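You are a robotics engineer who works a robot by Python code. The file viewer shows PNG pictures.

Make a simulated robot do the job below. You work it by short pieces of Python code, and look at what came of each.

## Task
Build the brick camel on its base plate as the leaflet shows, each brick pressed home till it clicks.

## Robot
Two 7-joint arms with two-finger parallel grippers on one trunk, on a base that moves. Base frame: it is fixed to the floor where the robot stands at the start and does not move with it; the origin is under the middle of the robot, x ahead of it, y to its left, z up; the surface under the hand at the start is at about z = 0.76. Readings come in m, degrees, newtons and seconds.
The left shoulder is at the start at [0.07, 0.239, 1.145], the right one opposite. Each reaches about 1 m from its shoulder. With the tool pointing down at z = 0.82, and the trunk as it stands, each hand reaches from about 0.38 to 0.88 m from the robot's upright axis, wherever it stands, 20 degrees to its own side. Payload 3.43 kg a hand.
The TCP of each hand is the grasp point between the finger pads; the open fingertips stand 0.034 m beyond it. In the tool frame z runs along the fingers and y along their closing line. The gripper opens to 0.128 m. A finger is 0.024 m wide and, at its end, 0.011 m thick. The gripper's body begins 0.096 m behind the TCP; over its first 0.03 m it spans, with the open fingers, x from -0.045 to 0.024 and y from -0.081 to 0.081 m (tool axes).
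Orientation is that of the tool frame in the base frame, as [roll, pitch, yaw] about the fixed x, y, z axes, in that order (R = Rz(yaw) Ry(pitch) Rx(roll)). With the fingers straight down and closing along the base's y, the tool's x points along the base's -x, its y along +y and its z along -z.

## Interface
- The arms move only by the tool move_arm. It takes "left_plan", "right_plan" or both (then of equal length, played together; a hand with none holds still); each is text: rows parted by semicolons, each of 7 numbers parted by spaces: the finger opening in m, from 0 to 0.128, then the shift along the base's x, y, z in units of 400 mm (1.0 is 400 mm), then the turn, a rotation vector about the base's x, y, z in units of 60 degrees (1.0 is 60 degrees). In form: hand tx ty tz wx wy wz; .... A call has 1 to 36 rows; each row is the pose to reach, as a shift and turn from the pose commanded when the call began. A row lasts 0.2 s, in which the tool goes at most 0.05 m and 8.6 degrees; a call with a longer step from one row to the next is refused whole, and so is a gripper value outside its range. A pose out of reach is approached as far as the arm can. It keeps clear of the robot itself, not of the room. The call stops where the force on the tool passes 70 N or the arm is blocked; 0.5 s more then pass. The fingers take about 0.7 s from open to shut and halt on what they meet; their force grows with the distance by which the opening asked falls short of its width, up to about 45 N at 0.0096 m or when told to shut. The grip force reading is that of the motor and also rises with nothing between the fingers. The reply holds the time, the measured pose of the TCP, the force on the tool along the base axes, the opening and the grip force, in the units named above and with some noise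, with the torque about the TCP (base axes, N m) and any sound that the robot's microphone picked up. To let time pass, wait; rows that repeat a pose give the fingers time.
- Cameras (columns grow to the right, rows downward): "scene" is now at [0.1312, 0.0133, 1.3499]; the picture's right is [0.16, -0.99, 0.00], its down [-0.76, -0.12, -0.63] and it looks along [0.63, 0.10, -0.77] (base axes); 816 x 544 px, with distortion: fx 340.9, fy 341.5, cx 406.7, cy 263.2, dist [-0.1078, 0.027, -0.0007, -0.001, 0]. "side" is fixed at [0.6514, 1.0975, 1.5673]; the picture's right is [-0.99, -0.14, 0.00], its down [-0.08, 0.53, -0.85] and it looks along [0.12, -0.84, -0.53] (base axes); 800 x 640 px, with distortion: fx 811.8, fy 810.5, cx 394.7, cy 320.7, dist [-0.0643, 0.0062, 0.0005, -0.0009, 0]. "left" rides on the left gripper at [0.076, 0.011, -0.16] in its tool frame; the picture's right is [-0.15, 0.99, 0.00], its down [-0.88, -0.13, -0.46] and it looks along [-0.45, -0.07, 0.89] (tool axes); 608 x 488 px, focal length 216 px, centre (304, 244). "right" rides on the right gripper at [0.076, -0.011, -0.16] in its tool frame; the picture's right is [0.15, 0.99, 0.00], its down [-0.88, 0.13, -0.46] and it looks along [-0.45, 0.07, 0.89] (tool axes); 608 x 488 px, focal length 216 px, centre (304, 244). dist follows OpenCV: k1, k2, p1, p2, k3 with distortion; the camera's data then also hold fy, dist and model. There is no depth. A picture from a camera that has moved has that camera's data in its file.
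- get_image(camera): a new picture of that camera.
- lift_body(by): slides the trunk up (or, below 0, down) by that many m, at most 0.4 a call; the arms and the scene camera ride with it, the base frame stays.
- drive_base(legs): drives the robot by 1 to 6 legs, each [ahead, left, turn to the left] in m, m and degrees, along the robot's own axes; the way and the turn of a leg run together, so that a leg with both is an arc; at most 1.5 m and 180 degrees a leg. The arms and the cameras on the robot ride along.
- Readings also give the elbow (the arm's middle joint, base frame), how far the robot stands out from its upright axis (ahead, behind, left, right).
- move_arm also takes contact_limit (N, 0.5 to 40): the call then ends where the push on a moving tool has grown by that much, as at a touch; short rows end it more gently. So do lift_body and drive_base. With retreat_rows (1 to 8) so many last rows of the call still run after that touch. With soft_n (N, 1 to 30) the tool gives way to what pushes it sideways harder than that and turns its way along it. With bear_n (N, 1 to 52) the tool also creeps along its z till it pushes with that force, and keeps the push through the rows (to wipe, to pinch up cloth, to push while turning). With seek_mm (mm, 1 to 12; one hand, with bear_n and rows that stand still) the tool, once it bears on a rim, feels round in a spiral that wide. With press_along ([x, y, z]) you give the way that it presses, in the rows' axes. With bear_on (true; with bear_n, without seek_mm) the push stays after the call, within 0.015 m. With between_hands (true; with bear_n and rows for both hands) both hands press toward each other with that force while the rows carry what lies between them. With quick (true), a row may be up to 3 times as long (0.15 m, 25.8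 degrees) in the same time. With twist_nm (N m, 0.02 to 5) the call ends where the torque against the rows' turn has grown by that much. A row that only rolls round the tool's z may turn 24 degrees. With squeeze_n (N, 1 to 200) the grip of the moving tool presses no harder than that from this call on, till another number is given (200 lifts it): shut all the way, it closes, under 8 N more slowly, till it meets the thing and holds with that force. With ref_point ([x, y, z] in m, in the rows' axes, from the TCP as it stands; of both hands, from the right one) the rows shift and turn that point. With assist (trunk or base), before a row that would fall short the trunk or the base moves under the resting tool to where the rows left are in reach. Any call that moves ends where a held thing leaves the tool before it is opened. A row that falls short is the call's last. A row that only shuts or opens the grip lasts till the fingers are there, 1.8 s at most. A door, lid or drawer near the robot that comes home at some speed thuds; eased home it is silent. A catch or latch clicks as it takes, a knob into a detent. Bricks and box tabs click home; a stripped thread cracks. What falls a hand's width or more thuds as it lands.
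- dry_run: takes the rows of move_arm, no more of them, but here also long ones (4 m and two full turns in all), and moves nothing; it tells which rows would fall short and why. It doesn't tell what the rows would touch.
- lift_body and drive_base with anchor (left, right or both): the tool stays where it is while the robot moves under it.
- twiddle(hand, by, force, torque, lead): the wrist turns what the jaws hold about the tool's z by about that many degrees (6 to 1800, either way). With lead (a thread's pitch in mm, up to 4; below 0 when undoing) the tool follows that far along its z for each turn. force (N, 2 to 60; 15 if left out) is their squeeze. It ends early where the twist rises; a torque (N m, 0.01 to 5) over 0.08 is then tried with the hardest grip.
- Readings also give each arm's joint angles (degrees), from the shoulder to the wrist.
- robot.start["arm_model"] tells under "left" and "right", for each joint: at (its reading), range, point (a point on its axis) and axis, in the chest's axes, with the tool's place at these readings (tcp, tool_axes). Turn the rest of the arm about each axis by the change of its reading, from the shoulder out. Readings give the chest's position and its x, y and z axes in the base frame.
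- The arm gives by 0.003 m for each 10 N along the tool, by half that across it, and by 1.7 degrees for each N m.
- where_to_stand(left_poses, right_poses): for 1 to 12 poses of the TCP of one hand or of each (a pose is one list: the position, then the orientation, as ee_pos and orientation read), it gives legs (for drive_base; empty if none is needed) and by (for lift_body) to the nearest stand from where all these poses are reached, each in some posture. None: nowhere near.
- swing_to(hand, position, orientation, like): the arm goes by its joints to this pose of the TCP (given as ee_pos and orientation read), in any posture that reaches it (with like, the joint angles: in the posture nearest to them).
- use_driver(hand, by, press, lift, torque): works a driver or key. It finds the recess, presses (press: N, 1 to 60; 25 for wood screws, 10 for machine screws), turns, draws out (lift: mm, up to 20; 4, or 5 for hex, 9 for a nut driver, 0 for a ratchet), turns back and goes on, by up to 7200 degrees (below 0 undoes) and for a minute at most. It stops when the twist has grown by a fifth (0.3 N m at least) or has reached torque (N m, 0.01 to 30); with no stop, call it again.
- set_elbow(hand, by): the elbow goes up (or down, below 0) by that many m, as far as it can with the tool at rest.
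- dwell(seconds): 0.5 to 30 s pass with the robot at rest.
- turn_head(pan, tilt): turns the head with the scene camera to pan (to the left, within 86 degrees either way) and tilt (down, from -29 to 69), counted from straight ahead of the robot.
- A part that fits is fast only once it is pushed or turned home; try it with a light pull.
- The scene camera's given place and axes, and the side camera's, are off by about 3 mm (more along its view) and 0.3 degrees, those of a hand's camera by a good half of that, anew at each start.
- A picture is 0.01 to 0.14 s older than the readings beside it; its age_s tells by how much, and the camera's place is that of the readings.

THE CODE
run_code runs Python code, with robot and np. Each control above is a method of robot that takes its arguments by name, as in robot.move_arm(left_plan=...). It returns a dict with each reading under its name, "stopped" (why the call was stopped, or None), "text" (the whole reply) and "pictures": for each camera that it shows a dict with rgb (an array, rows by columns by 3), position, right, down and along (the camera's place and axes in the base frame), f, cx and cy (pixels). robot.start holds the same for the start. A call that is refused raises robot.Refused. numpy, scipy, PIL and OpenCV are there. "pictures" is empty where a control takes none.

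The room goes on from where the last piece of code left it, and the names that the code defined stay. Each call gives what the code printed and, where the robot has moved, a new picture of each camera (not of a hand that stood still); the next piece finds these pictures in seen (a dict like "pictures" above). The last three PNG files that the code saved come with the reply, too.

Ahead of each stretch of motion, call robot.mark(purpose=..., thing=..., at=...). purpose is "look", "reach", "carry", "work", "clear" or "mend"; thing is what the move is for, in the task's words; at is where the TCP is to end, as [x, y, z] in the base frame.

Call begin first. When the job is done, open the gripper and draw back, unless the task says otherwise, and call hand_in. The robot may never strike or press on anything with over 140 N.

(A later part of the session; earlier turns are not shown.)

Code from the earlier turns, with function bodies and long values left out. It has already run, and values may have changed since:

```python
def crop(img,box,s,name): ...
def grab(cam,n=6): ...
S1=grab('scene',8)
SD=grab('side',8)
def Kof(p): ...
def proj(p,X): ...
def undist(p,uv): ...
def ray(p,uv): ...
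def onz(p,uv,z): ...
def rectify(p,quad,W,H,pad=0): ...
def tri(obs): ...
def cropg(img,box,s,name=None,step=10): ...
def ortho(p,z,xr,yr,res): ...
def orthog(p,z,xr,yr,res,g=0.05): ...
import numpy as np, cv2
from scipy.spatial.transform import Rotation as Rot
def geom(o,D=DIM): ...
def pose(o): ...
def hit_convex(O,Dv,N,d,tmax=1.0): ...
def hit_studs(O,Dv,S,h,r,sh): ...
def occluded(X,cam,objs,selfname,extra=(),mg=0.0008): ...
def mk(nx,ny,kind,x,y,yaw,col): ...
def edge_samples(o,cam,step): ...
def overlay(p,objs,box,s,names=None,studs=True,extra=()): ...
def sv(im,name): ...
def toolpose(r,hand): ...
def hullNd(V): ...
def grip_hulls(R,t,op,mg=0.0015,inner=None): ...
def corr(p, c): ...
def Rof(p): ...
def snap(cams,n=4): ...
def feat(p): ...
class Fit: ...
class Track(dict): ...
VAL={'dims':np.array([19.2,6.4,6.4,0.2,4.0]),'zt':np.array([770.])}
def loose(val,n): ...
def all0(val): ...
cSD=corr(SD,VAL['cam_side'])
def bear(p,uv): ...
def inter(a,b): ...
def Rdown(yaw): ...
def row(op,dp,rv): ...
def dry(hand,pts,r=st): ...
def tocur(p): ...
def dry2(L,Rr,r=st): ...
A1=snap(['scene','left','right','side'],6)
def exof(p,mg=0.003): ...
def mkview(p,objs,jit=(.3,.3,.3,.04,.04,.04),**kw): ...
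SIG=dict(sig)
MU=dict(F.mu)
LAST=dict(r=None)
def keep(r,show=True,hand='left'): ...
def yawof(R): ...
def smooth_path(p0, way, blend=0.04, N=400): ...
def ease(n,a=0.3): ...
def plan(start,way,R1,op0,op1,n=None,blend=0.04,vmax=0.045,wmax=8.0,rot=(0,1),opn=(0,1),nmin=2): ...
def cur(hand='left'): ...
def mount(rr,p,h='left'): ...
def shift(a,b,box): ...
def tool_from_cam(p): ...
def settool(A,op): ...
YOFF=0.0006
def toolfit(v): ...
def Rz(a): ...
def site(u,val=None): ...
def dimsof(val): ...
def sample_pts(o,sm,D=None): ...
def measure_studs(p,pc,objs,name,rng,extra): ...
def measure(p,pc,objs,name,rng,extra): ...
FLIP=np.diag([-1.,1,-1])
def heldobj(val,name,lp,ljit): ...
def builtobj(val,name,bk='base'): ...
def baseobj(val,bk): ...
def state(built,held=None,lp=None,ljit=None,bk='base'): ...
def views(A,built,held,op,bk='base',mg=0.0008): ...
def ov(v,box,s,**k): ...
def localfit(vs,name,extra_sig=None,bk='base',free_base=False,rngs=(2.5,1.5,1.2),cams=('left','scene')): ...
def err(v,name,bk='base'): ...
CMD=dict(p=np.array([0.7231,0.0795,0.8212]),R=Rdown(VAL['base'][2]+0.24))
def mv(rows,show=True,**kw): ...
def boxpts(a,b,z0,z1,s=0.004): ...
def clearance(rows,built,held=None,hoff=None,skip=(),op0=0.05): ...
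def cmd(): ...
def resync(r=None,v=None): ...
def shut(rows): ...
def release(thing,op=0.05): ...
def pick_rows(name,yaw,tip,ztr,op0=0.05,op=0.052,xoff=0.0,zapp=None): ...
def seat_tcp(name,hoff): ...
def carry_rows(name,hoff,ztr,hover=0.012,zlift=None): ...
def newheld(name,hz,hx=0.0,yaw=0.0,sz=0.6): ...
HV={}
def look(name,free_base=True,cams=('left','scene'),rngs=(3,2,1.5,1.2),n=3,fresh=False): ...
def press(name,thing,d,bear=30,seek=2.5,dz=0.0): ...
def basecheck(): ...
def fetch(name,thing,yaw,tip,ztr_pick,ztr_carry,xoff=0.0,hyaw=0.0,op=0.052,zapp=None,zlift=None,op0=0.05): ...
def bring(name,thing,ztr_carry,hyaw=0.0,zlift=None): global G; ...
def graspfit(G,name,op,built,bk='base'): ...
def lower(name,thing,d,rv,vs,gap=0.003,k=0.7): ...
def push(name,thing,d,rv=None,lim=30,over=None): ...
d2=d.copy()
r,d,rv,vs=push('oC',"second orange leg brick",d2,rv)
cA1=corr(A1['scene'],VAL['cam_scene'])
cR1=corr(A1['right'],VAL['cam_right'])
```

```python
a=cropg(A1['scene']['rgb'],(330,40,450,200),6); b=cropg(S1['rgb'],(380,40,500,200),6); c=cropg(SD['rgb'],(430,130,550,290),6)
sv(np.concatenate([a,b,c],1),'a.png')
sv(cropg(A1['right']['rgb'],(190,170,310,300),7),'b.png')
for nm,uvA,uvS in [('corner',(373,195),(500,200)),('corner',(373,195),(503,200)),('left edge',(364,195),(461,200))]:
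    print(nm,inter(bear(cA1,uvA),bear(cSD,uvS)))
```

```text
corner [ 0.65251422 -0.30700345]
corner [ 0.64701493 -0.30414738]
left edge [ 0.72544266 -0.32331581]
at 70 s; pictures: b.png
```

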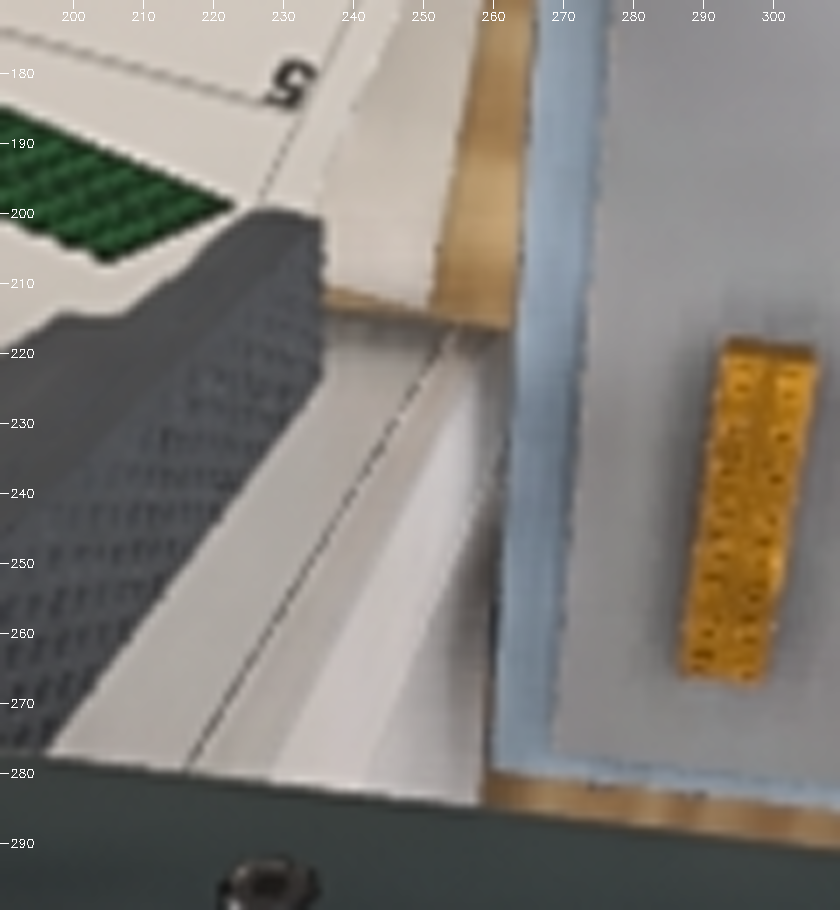

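View /workdir/runs/start0/a.png

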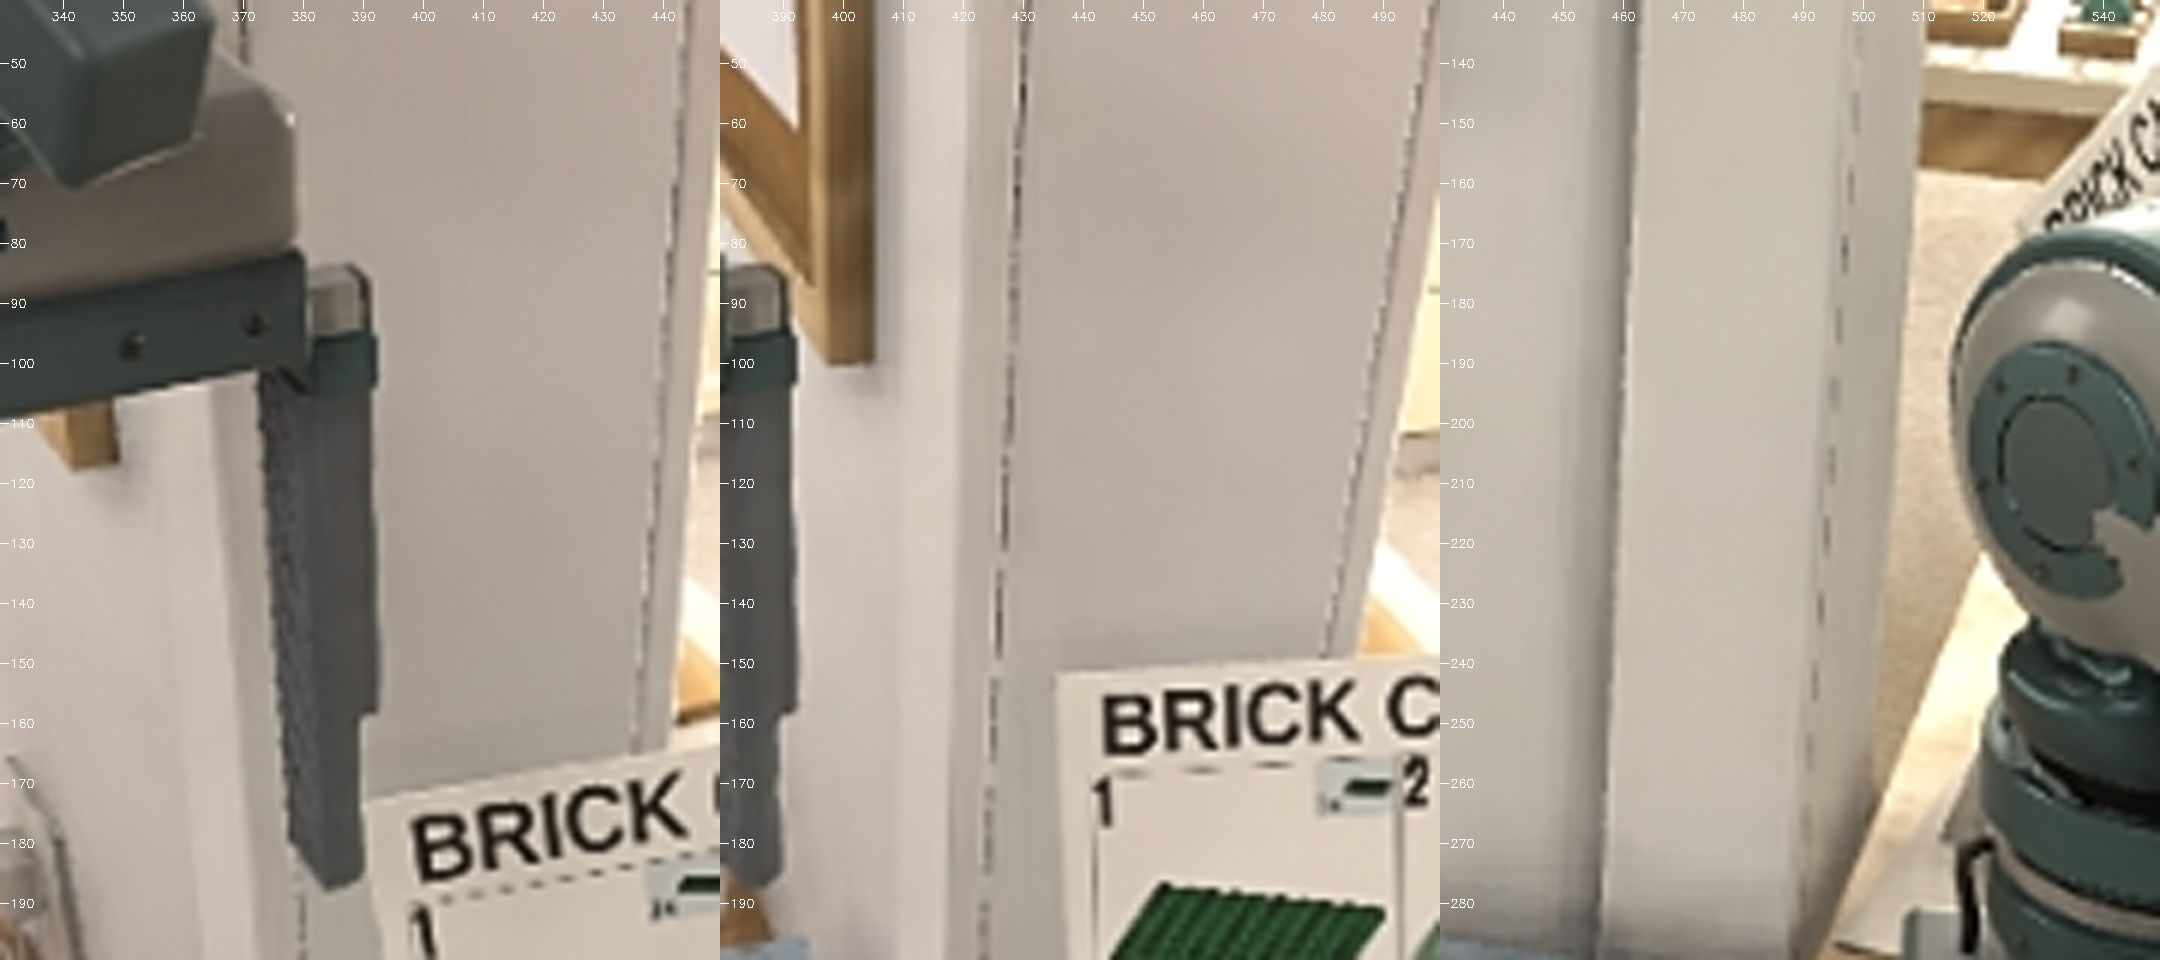

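```python
for nm,uvR,uvS,uvA in [('corner',(229.5,278),(500,200),(373,195)),('left edge',(242.5,278),(461,200),(364,195))]:
    print(nm,inter(bear(cR1,uvR),bear(cSD,uvS)),inter(bear(cR1,uvR),bear(cA1,uvA)))
# gripper outline against the stated span
p=corr(A1['scene'],VAL['cam_scene']); 
Rr=Rot.from_euler('xyz',[-179.9,-0.1,170.7],degrees=True).as_matrix(); tr=np.array([0.5568,-0.2022,1.0965])
box=(225,0,415,230); s=5; im=cropg(p['rgb'],box,s)
for z in(-0.096,-0.126,-0.156):
    Q=np.array([(-0.045,-0.081,z),(-0.045,0.081,z),(0.024,0.081,z),(0.024,-0.081,z)])@Rr.T+tr
    cv2.polylines(im,[((proj(p,Q)-box[:2]+0.5)*s).round().astype(np.int32)],True,(255,0,255),1)
sv(im,'c.png')
```

```text
corner [ 0.65250943 -0.30206195] [ 0.71015135 -0.33693739]
left edge [ 0.72532415 -0.32105326] [ 0.82095502 -0.36909128]
at 70 s; pictures: c.png
```

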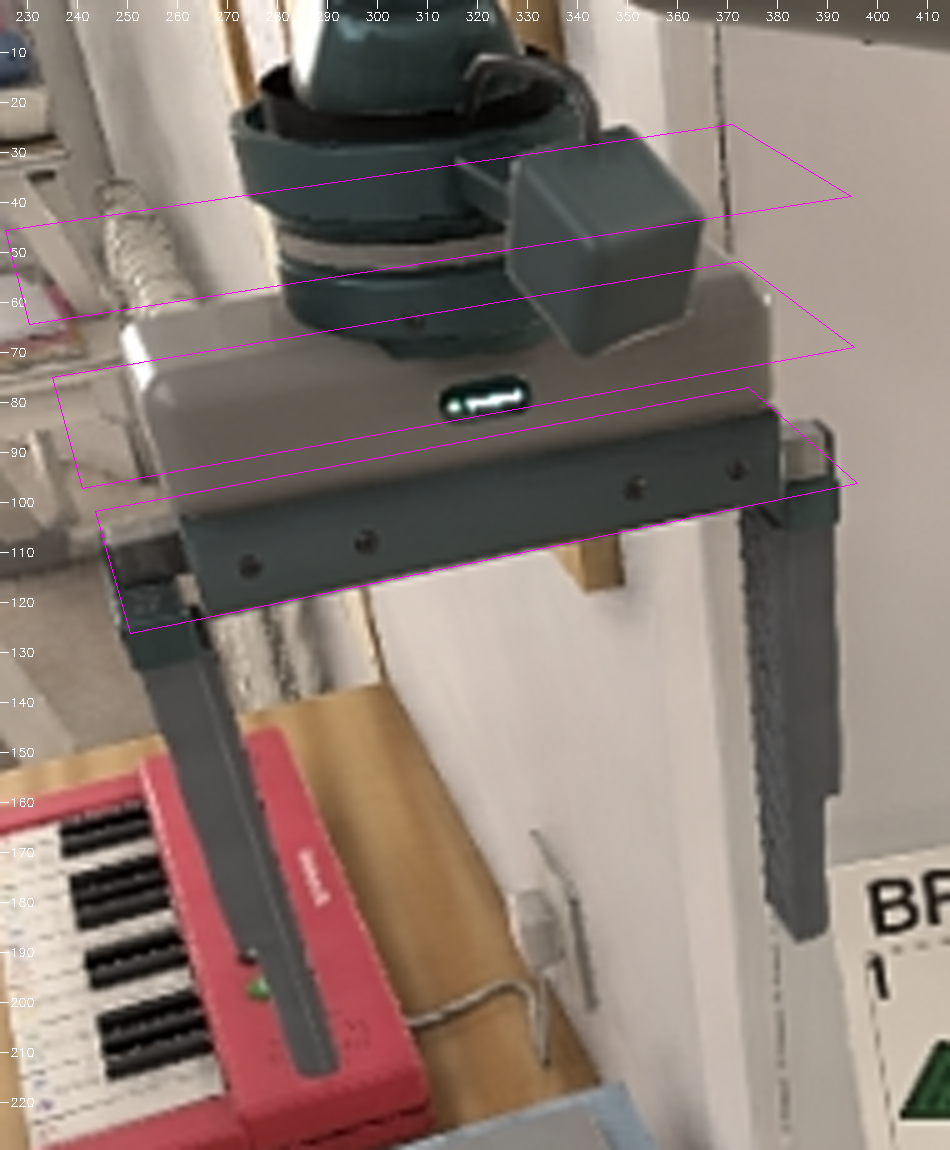

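```python
def release(thing,op=0.05):
    up=max(0,cur()[1][2]-CMD['p'][2]-0.0008)
    robot.mark(purpose="clear", thing=thing, at=list(cur()[1]))
    if up>0.002: return mv([row(0,[0,0,up*0.75],[0,0,0]),row(0,[0,0,up],[0,0,0]),row(op,[0,0,up],[0,0,0])])
    return mv([row(op,[0,0,0],[0,0,0])])
BUILT=['br2','br1','oB','oC']
release("second orange leg brick")
d,rv,vs=fetch('body',"long orange body brick",VAL['body'][2],0.006,0.895,0.90,zlift=0.885)
sv(ov(vs['left'],(235,110,385,305),7),'a.png')
```

```text
t 71.3 pos [0.6305, 0.0515, 0.831] ori [180.0, -0.2, -165.3] F [0.7, 0.5, 0.7] T [0.03, 0.03, 0.01] op 0.0498 grip 0.0 | stopped: None | ["left joints allow a turn about the tool's z of: [270.0, -80.0]"]
14 oC:9 oC:9 oC:13 oC:32 oC:41 oC:46 oC:72 body:69 body:55 body:51 body:31 body:12 body:10 body:10
every row is in reach
t 75.6 pos [0.7247, -0.2246, 0.8057] ori [180.0, -0.4, 170.2] F [-0.3, -0.3, 0.7] T [-0.06, -0.01, -0.01] op 0.0305 grip 44.9 | stopped: None | ["left joints allow a turn about the tool's z of: [230.0, -110.0]"]
aim [ 0.7239 -0.2235  0.8074]
n 540 med 0.203 [('left', 540, 0.21)]
in hand [ 0.23  0.45 36.75] [ 0.03 -0.3  -0.14] tool [ 0.7241 -0.2251  0.8042] jit sd [0.34 0.37 0.23 0.08 0.08 0.07] {'body': 308, 'slA': 97, 'cap': 135}
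14 slA:57 slA:62 slA:67 slA:72 slA:62 slA:61 slA:64 slA:71 oC:63 oC:48 oC:45 oC:30 oC:15 oC:8
t 78.9 pos [0.6767, 0.0639, 0.8616] ori [179.7, -0.2, -166.0] F [0.7, 0.9, -1.0] T [-0.04, -0.01, -0.01] op 0.0305 grip 45.1 | stopped: None | ["left joints allow a turn about the tool's z of: [260.0, -80.0]"]
n 1868 med 0.158 [('left', 1161, 0.17), ('scene', 707, 0.14)]
base [678.2   63.8   14.41] +- [0.07 0.09 0.07]
h_body [ 0.88  0.51 36.23 -0.04  0.44 -0.1 ] +- [0.09 0.1  0.13 0.06 0.22 0.27]
to go (mm) world [  1.84  -0.9  -12.47] plate axes [  1.56  -1.33 -12.47] brick rot [ 0.17  0.7  -0.34]
tool by vision [0.6774 0.0649 0.8609] CMD-vision [ 0.92 -0.89 -0.4 ] read-vision [-0.69 -0.97  0.7 ] yaw cmd-vis 0.18
at 79 s; pictures: scene, left, side, a.png
```

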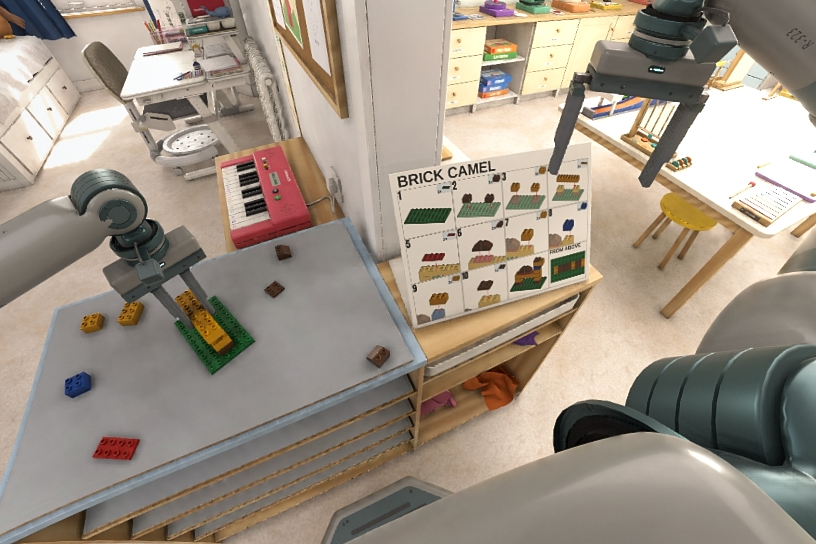

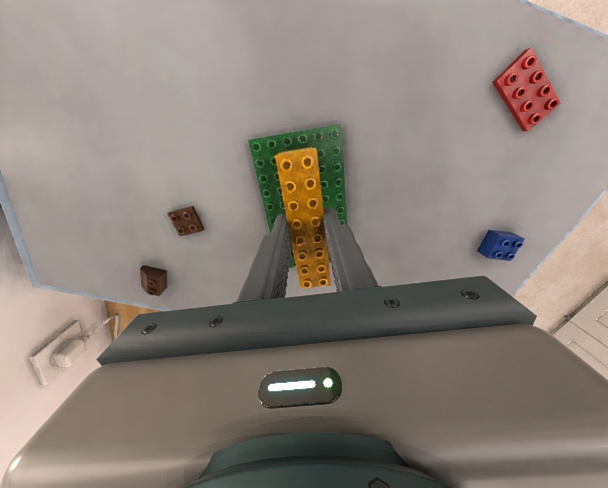

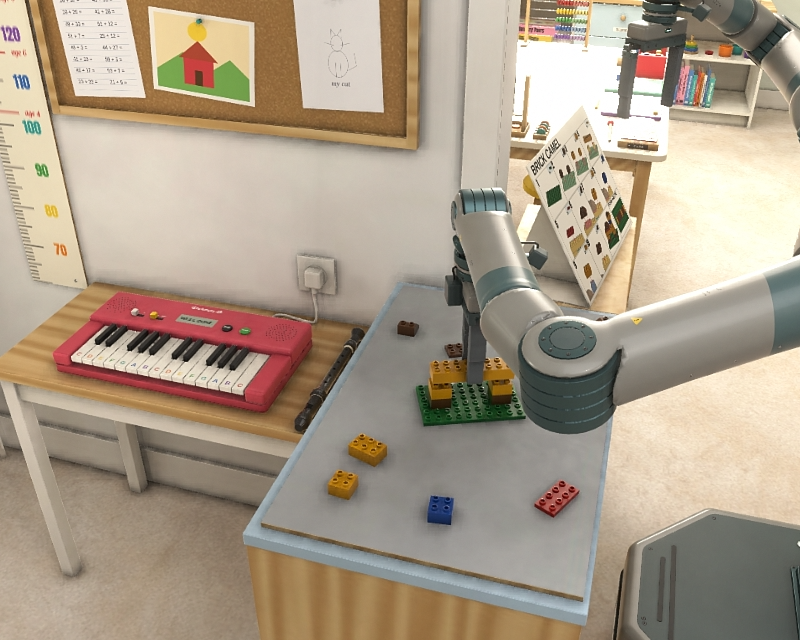

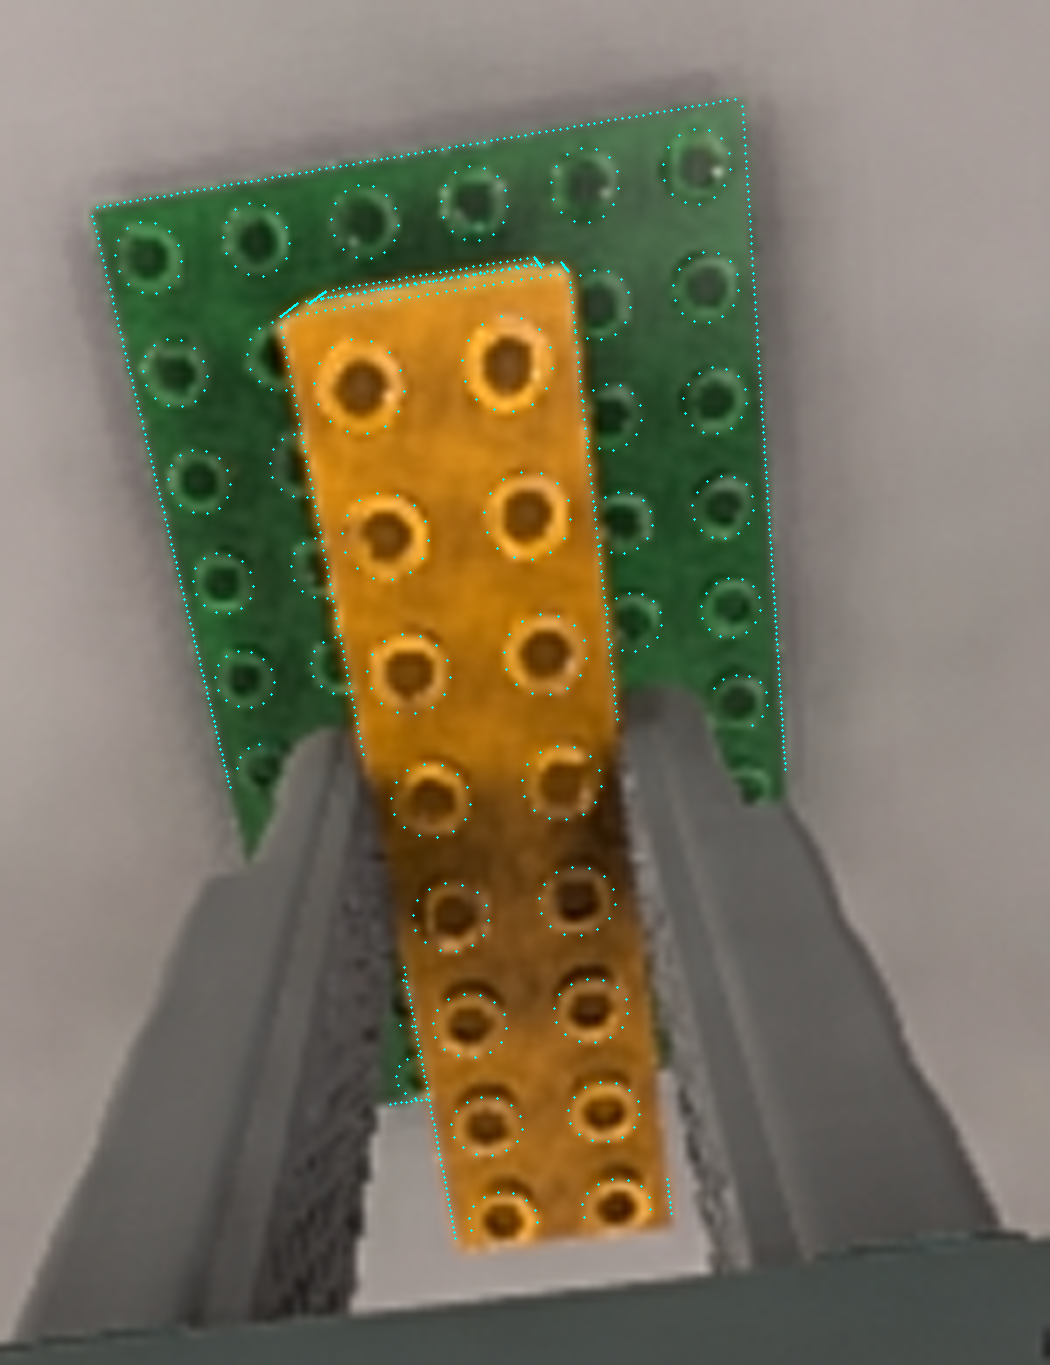

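```python
def look(name,free_base=True,cams=('left','scene','side'),rngs=(3,2,1.5,1.2),n=3):
    A=snap(list(cams),n); vs=views(A,BUILT,name,LAST['r']['left_opening'])
    if 'side' in vs:
        v=vs['side']; k='j%d'%len([k for k in VAL if k[0]=='j']); VAL[k]=np.zeros(6); SIG[k]=[.3,.3,.3,.01,.01,.01]; MU[k]=np.zeros(6); v['jit']=k
        v['use']=['base',name]+BUILT+[n_ for n_ in('oA','blue','head','red') if n_ not in BUILT and n_!=name]; v['w']=0.7
    F=localfit(list(vs.values()),name,free_base=free_base,rngs=rngs); F.show(['base','h_'+name] if free_base else ['h_'+name])
    d,rv=err(vs['left'],name); tt=toolfit(vs['left'])[1]
    print('tool by vision',tt.round(4),'CMD-vision',((CMD['p']-tt)*1e3).round(2),'read-vision',((cur()[1]-tt)*1e3).round(2),'yaw cmd-vis',round(yawof(CMD['R'])-yawof(toolfit(vs['left'])[0]),2))
    HV[name]=vs
    return d,rv,vs
d,rv,vs=look('body')
sv(ov(vs['side'],(405,340,535,435),10),'a.png')
r=lower('body',"long orange body brick",d,rv,vs)
d,rv,vs=look('body')
sv(ov(vs['side'],(405,340,535,435),10),'b.png')
```

```text
n 3120 med 0.158 [('left', 1151, 0.17), ('scene', 707, 0.14), ('side', 1262, 0.15)]
base [678.17  63.83  14.4 ] +- [0.07 0.08 0.06]
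h_body [ 0.72  0.53 36.39 -0.05  0.25 -0.1 ] +- [0.09 0.1  0.12 0.07 0.2  0.26]
to go (mm) world [  1.66  -0.97 -12.27] plate axes [  1.37  -1.35 -12.27] brick rot [ 0.17  0.52 -0.34]
tool by vision [0.6774 0.0649 0.8609] CMD-vision [ 0.91 -0.94 -0.36] read-vision [-0.7  -1.03  0.73] yaw cmd-vis 0.18
t 80.1 pos [0.6777, 0.064, 0.8563] ori [180.0, 0.1, -165.3] F [-0.1, -0.1, -0.4] T [0.03, 0.0, -0.01] op 0.0305 grip 44.3 | stopped: None | ["left joints allow a turn about the tool's z of: [260.0, -80.0]"]
n 3099 med 0.149 [('left', 1169, 0.16), ('scene', 679, 0.13), ('side', 1251, 0.15)]
base [678.16  63.84  14.39] +- [0.06 0.08 0.06]
h_body [ 0.81  0.58 36.37 -0.09  0.39  0.03] +- [0.1  0.09 0.12 0.06 0.21 0.26]
to go (mm) world [ 0.74  0.65 -6.96] plate axes [ 0.88  0.44 -6.96] brick rot [-0.02  0.33  0.13]
tool by vision [0.6781 0.0634 0.8555] CMD-vision [1.19 0.24 0.34] read-vision [-0.45  0.56  0.76] yaw cmd-vis 0.03
at 80 s; pictures: scene, left, side, a.png, b.png
```

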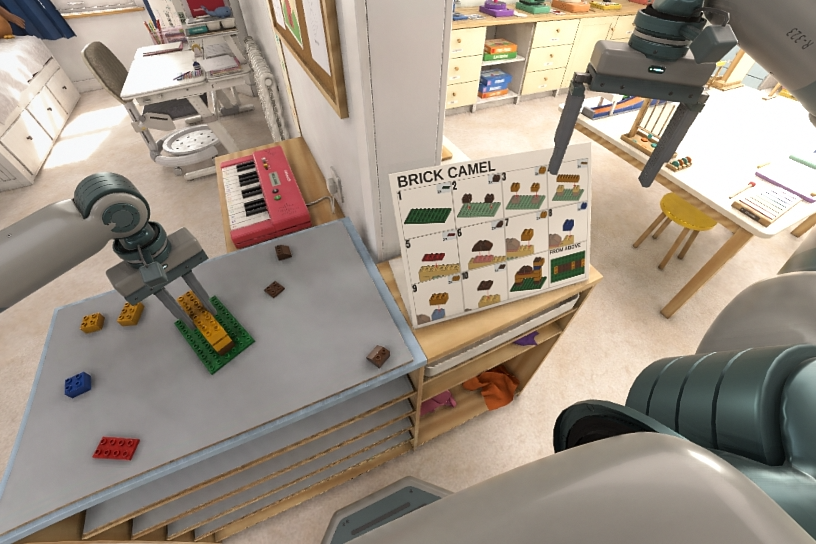

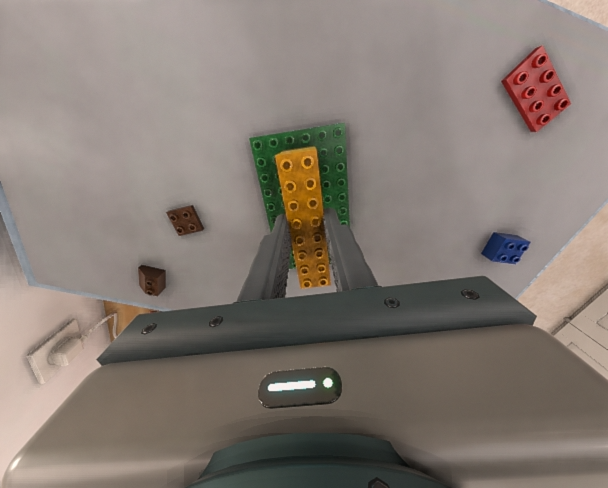

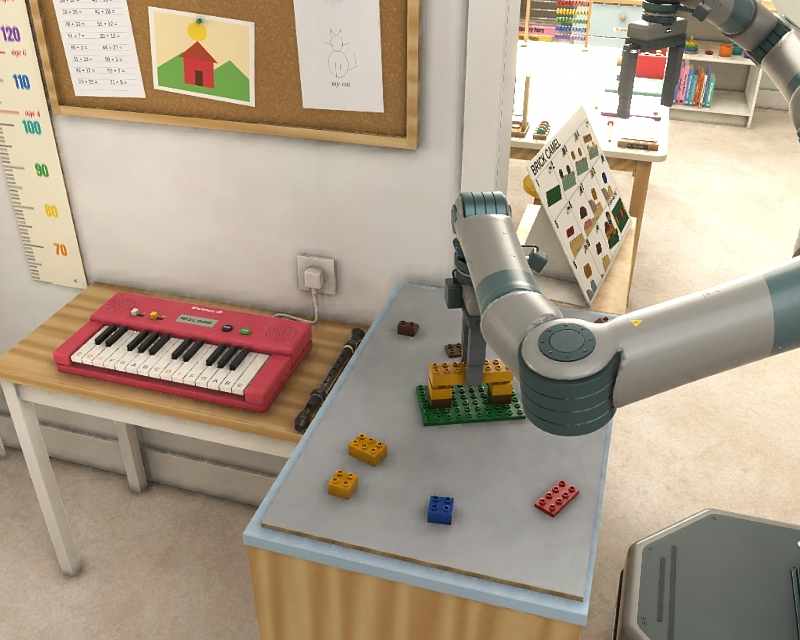

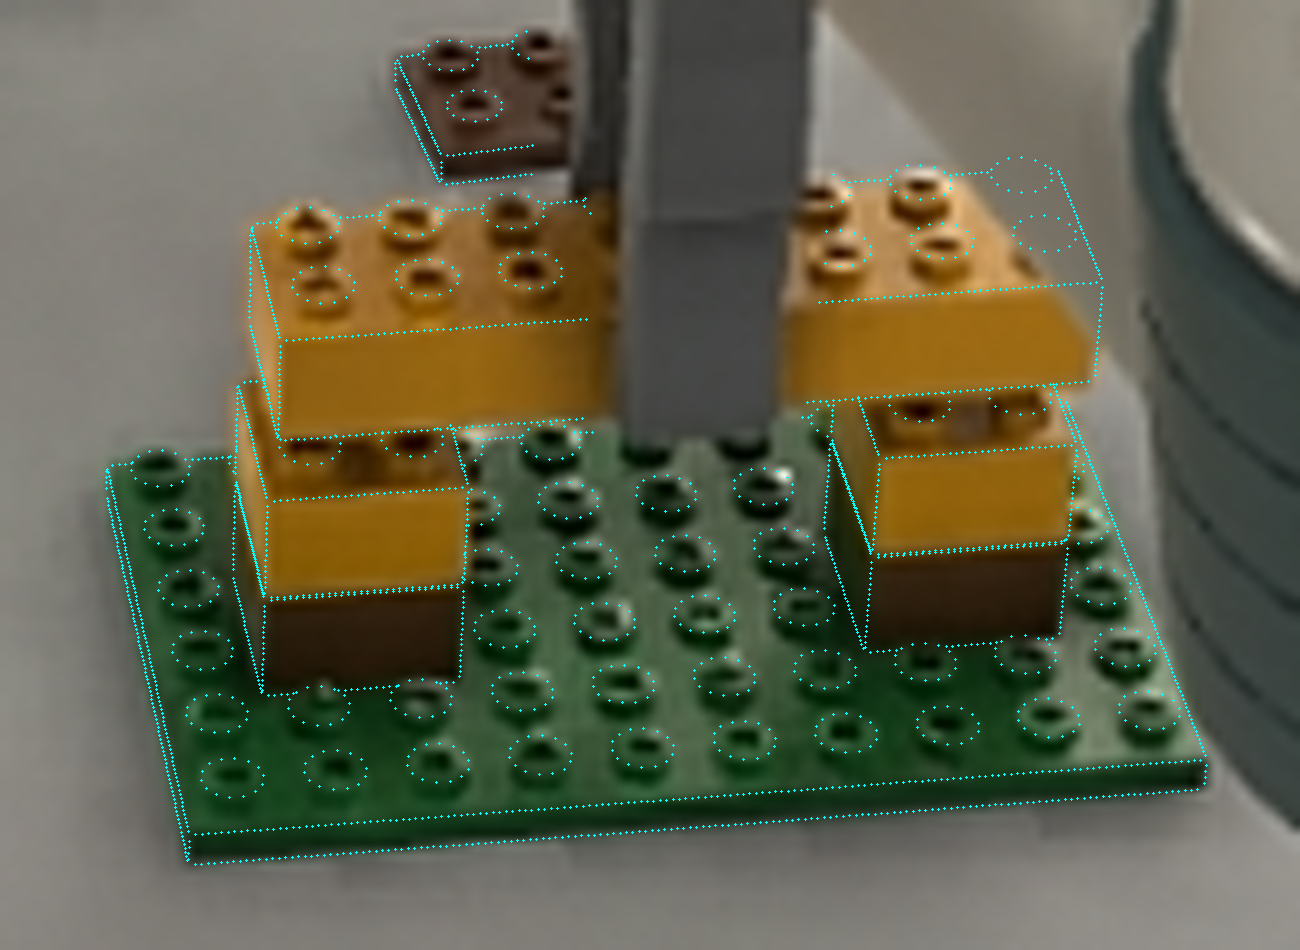

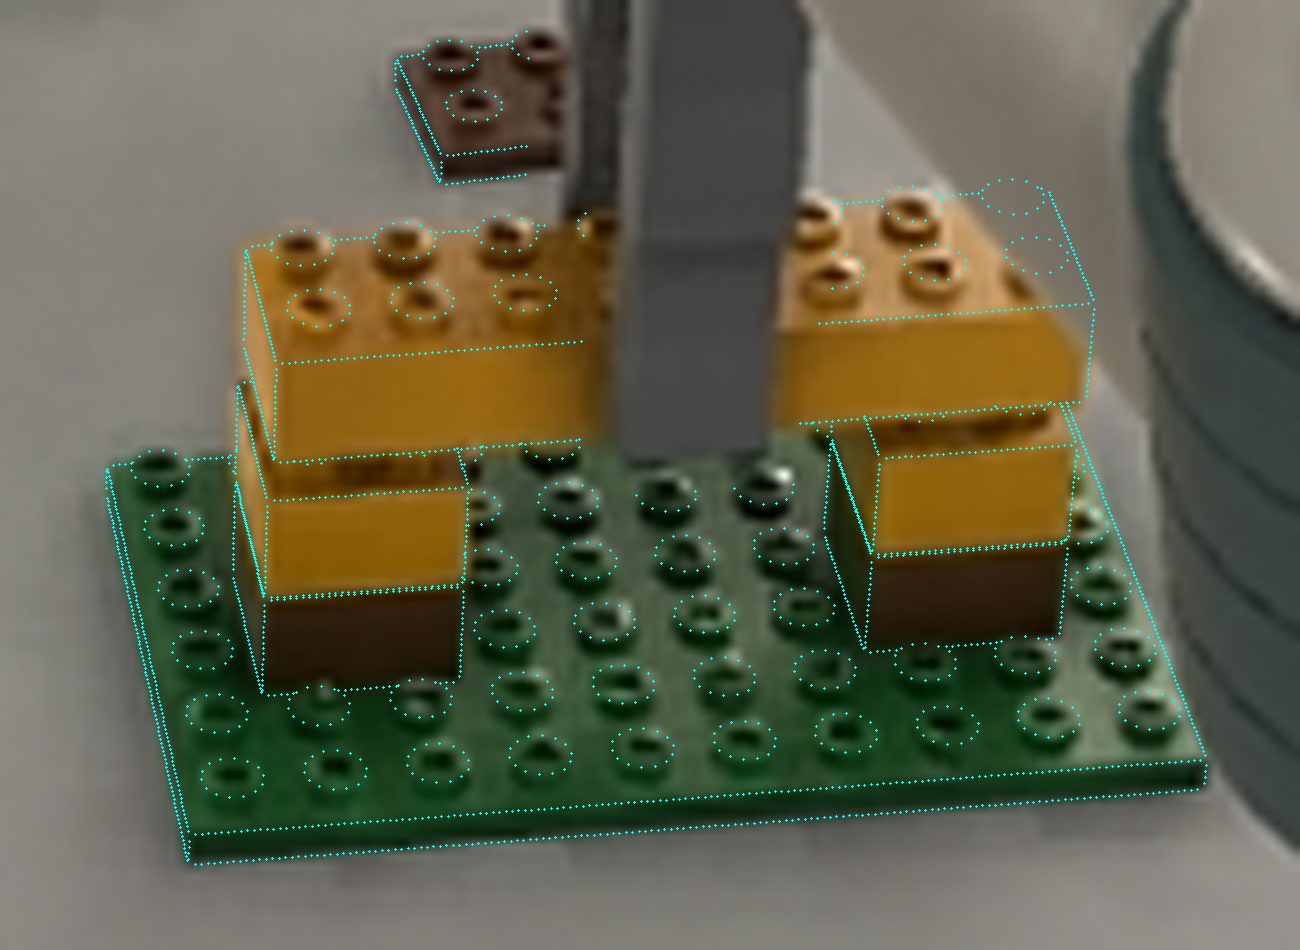

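```python
d2=d.copy(); d2[0]=0.00035; d2[1]=0.00055
r,d,rv,vs=push('body',"long orange body brick",d2,rv*0.5,lim=38,over=0.016)
sv(ov(vs['side'],(405,340,535,435),10),'a.png'); crop(vs['side']['p']['rgb'],(405,340,535,435),10,'b.png')
```

```text
t 83.7 pos [0.6811, 0.0635, 0.8538] ori [180.0, 0.0, -165.3] F [0.9, 1.0, 2.5] T [0.02, -0.04, 0.0] op 0.0305 grip 45.6 | stopped: stopped in row 15 (left hand): the force on the tool changed by as much as was asked; the commanded pose now lies on the row's line, as far along as the tool got | ["left joints allow a turn about the tool's z of: [260.0, -80.0]", "stopped in row 15 (left hand): the force on the tool changed by as much as was asked; the commanded pose now lies on the row's line, as far along as the tool got"]
n 3141 med 0.15 [('left', 1187, 0.17), ('scene', 709, 0.12), ('side', 1245, 0.16)]
base [680.16  62.63  14.37] +- [0.06 0.08 0.06]
h_body [ 0.57  0.49 36.37 -0.12  0.07 -0.1 ] +- [0.09 0.09 0.12 0.07 0.19 0.26]
to go (mm) world [-0.17 -0.54 -4.74] plate axes [-0.3  -0.48 -4.74] brick rot [-0.07  0.19  0.21]
tool by vision [0.6809 0.0634 0.8533] CMD-vision [-1.6   0.26  2.57] read-vision [0.16 0.08 0.48] yaw cmd-vis -0.06
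at 84 s; pictures: scene, side, a.png, b.png
```

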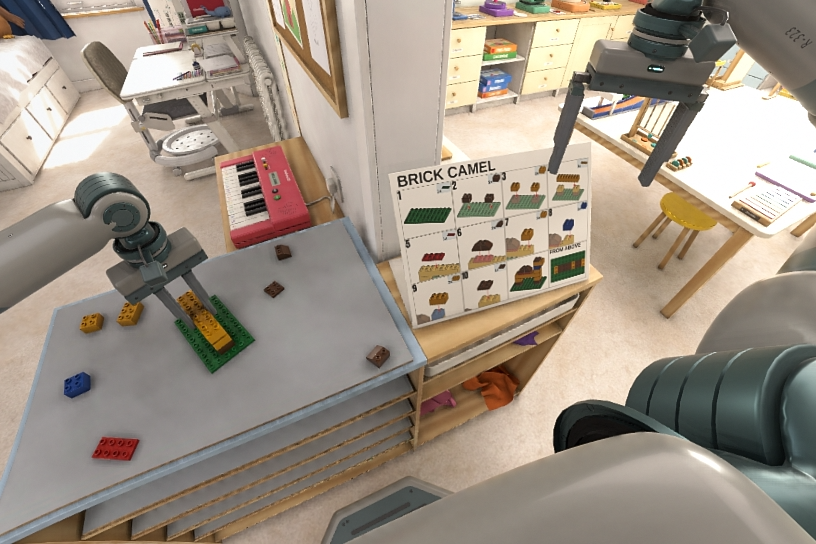

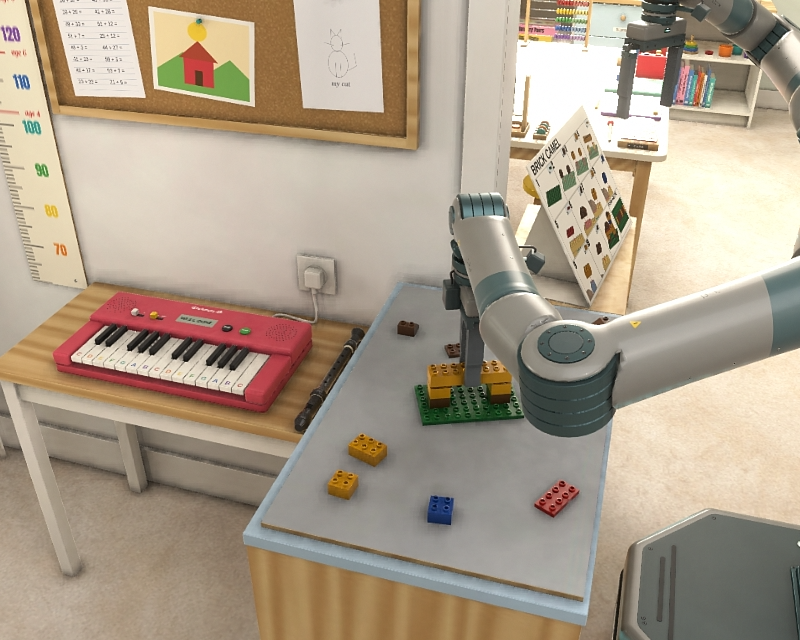

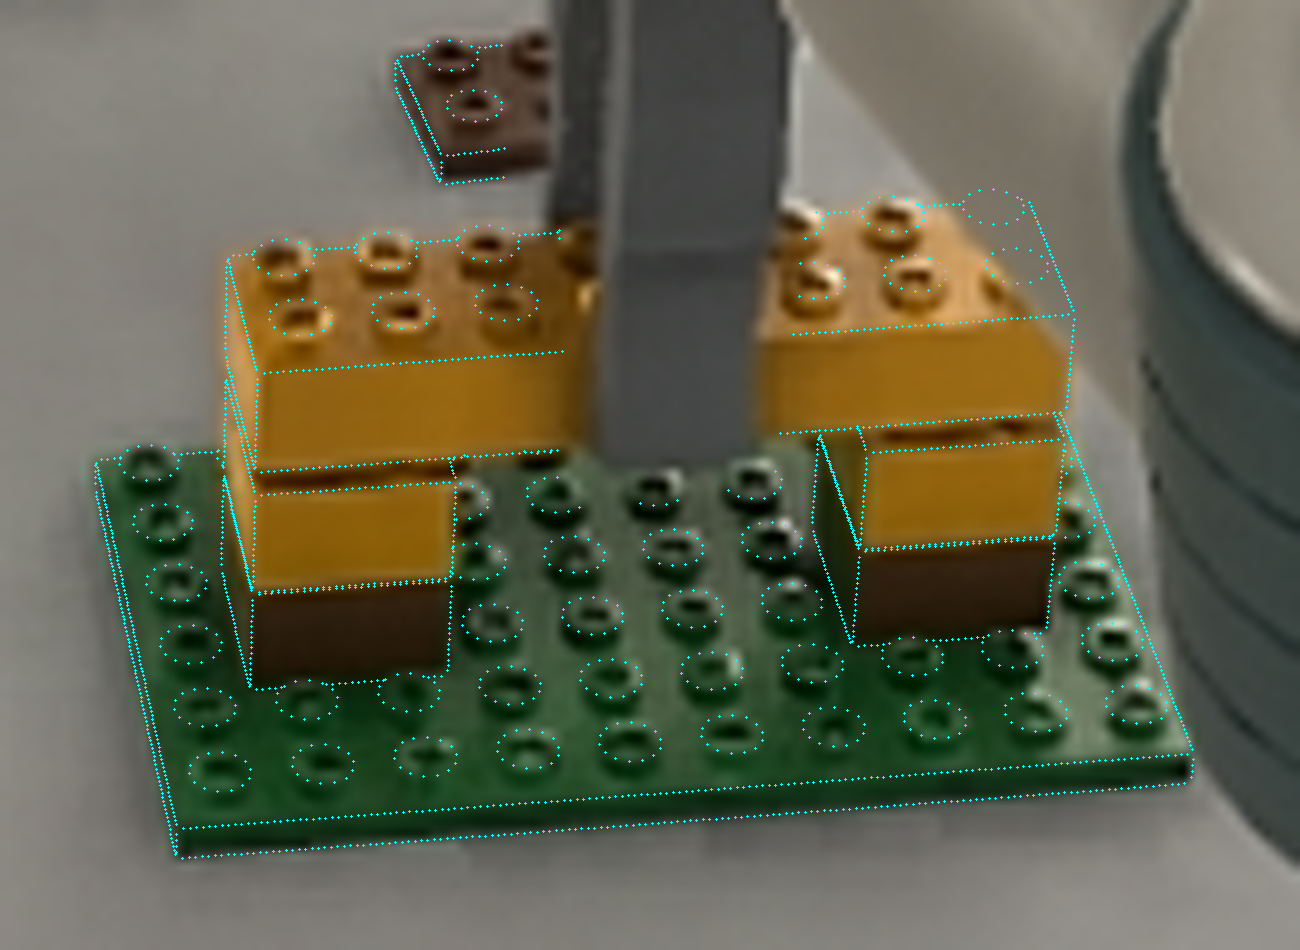

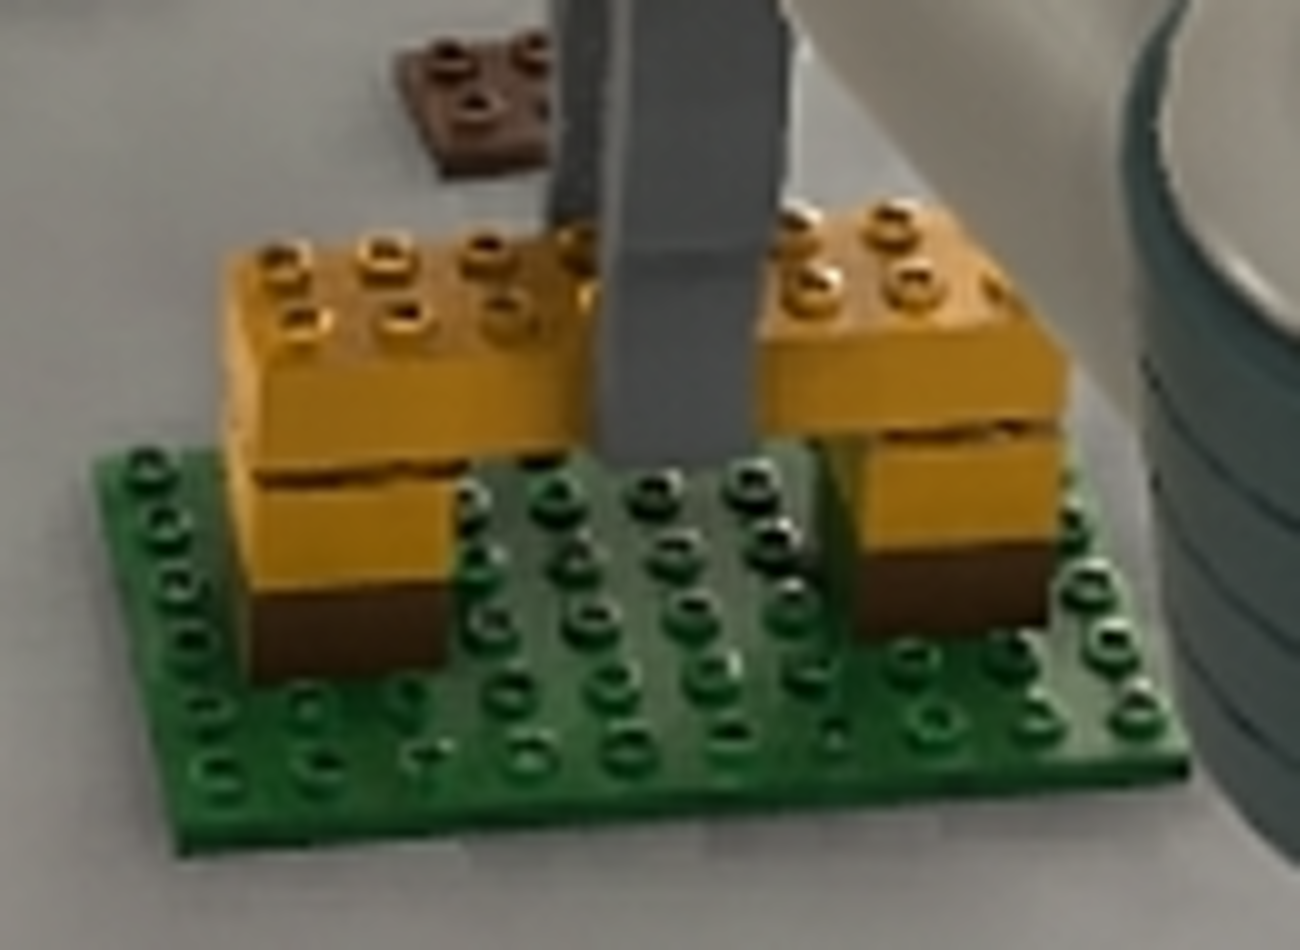

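```python
CMD['p']=np.array([0.67965,0.0642,0.8531]); CMD['R']=Rdown(yawof(toolfit(vs['left'])[0])-0.06)
robot.mark(purpose="mend", thing="long orange body brick", at=[0.6815,0.0628,0.8546])
dd=np.array([0.00185,-0.0014,0.0015]); w=np.array([0,0,-0.15])
r=mv([row(0,dd*[.6,.6,1],w*.5),row(0,dd,w),row(0,dd,w)])
d,rv,vs=look('body')
```

```text
t 84.4 pos [0.6803, 0.0628, 0.8555] ori [179.9, -0.1, -165.2] F [0.3, 0.3, 0.5] T [0.02, -0.01, -0.01] op 0.0305 grip 45.2 | stopped: None | ["left joints allow a turn about the tool's z of: [260.0, -80.0]"]
n 3106 med 0.149 [('left', 1185, 0.17), ('scene', 687, 0.13), ('side', 1234, 0.15)]
base [679.53  62.56  14.32] +- [0.06 0.08 0.06]
h_body [ 0.57  0.57 36.37 -0.13  0.08 -0.01] +- [0.08 0.1  0.12 0.07 0.19 0.26]
to go (mm) world [-0.51  0.05 -4.92] plate axes [-0.48  0.18 -4.92] brick rot [0.   0.3  0.16]
tool by vision [0.6807 0.0627 0.8535] CMD-vision [0.77 0.09 1.09] read-vision [-0.43  0.09  1.99] yaw cmd-vis -0.13
at 84 s; pictures: scene, side
```

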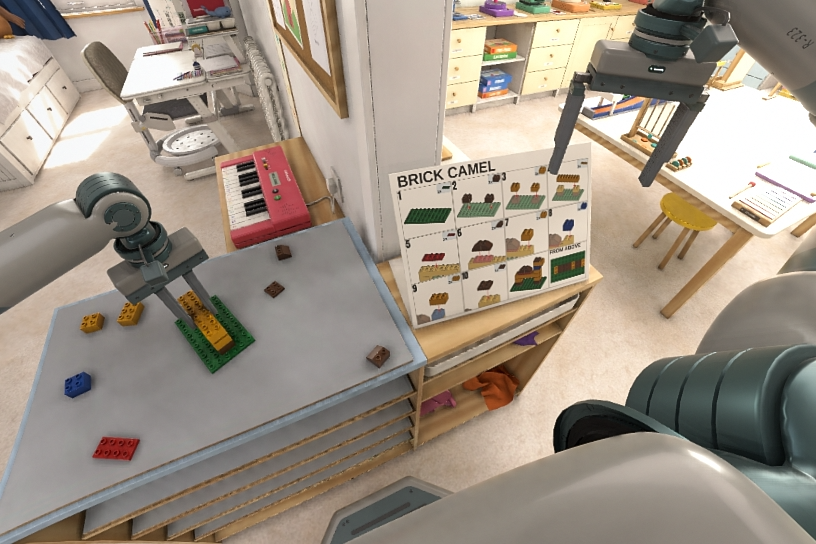

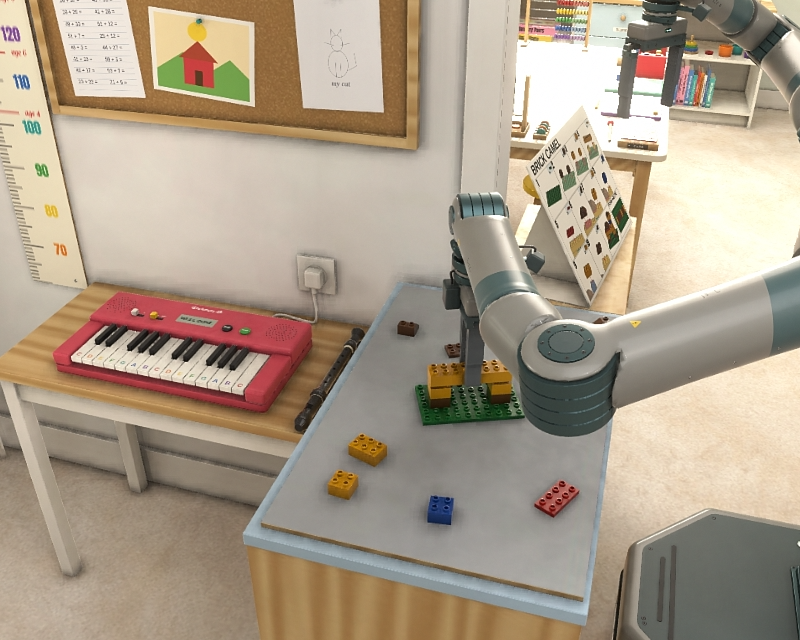

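```python
robot.mark(purpose="work", thing="long orange body brick", at=[0.6802,0.0627,0.8486])
dd=np.array([-0.0007,0.00005,0]); w=np.array([0,0,-0.1])
r=mv([row(0,dd+[0,0,z],w) for z in (0,-0.0004,-0.0012,-0.002,-0.0028,-0.0036)])
d,rv,vs=look('body')
```

```text
t 85.8 pos [0.6797, 0.0623, 0.8533] ori [-179.9, -0.1, -165.9] F [-0.2, -1.4, 5.3] T [-0.05, 0.01, 0.0] op 0.0305 grip 44.9 | stopped: None | ["left joints allow a turn about the tool's z of: [260.0, -80.0]"]
n 3095 med 0.152 [('left', 1165, 0.17), ('scene', 686, 0.13), ('side', 1244, 0.16)]
base [679.69  62.81  14.07] +- [0.06 0.08 0.06]
h_body [ 0.72  0.51 36.3  -0.1   0.38 -0.08] +- [0.09 0.09 0.12 0.06 0.2  0.26]
to go (mm) world [ 0.33  0.17 -4.19] plate axes [ 0.37  0.09 -4.19] brick rot [-0.19  0.56 -0.07]
tool by vision [0.6801 0.063  0.8527] CMD-vision [ 0.67 -0.14 -1.7 ] read-vision [-0.42 -0.69  0.6 ] yaw cmd-vis 0.29
at 86 s; pictures: scene, side
```

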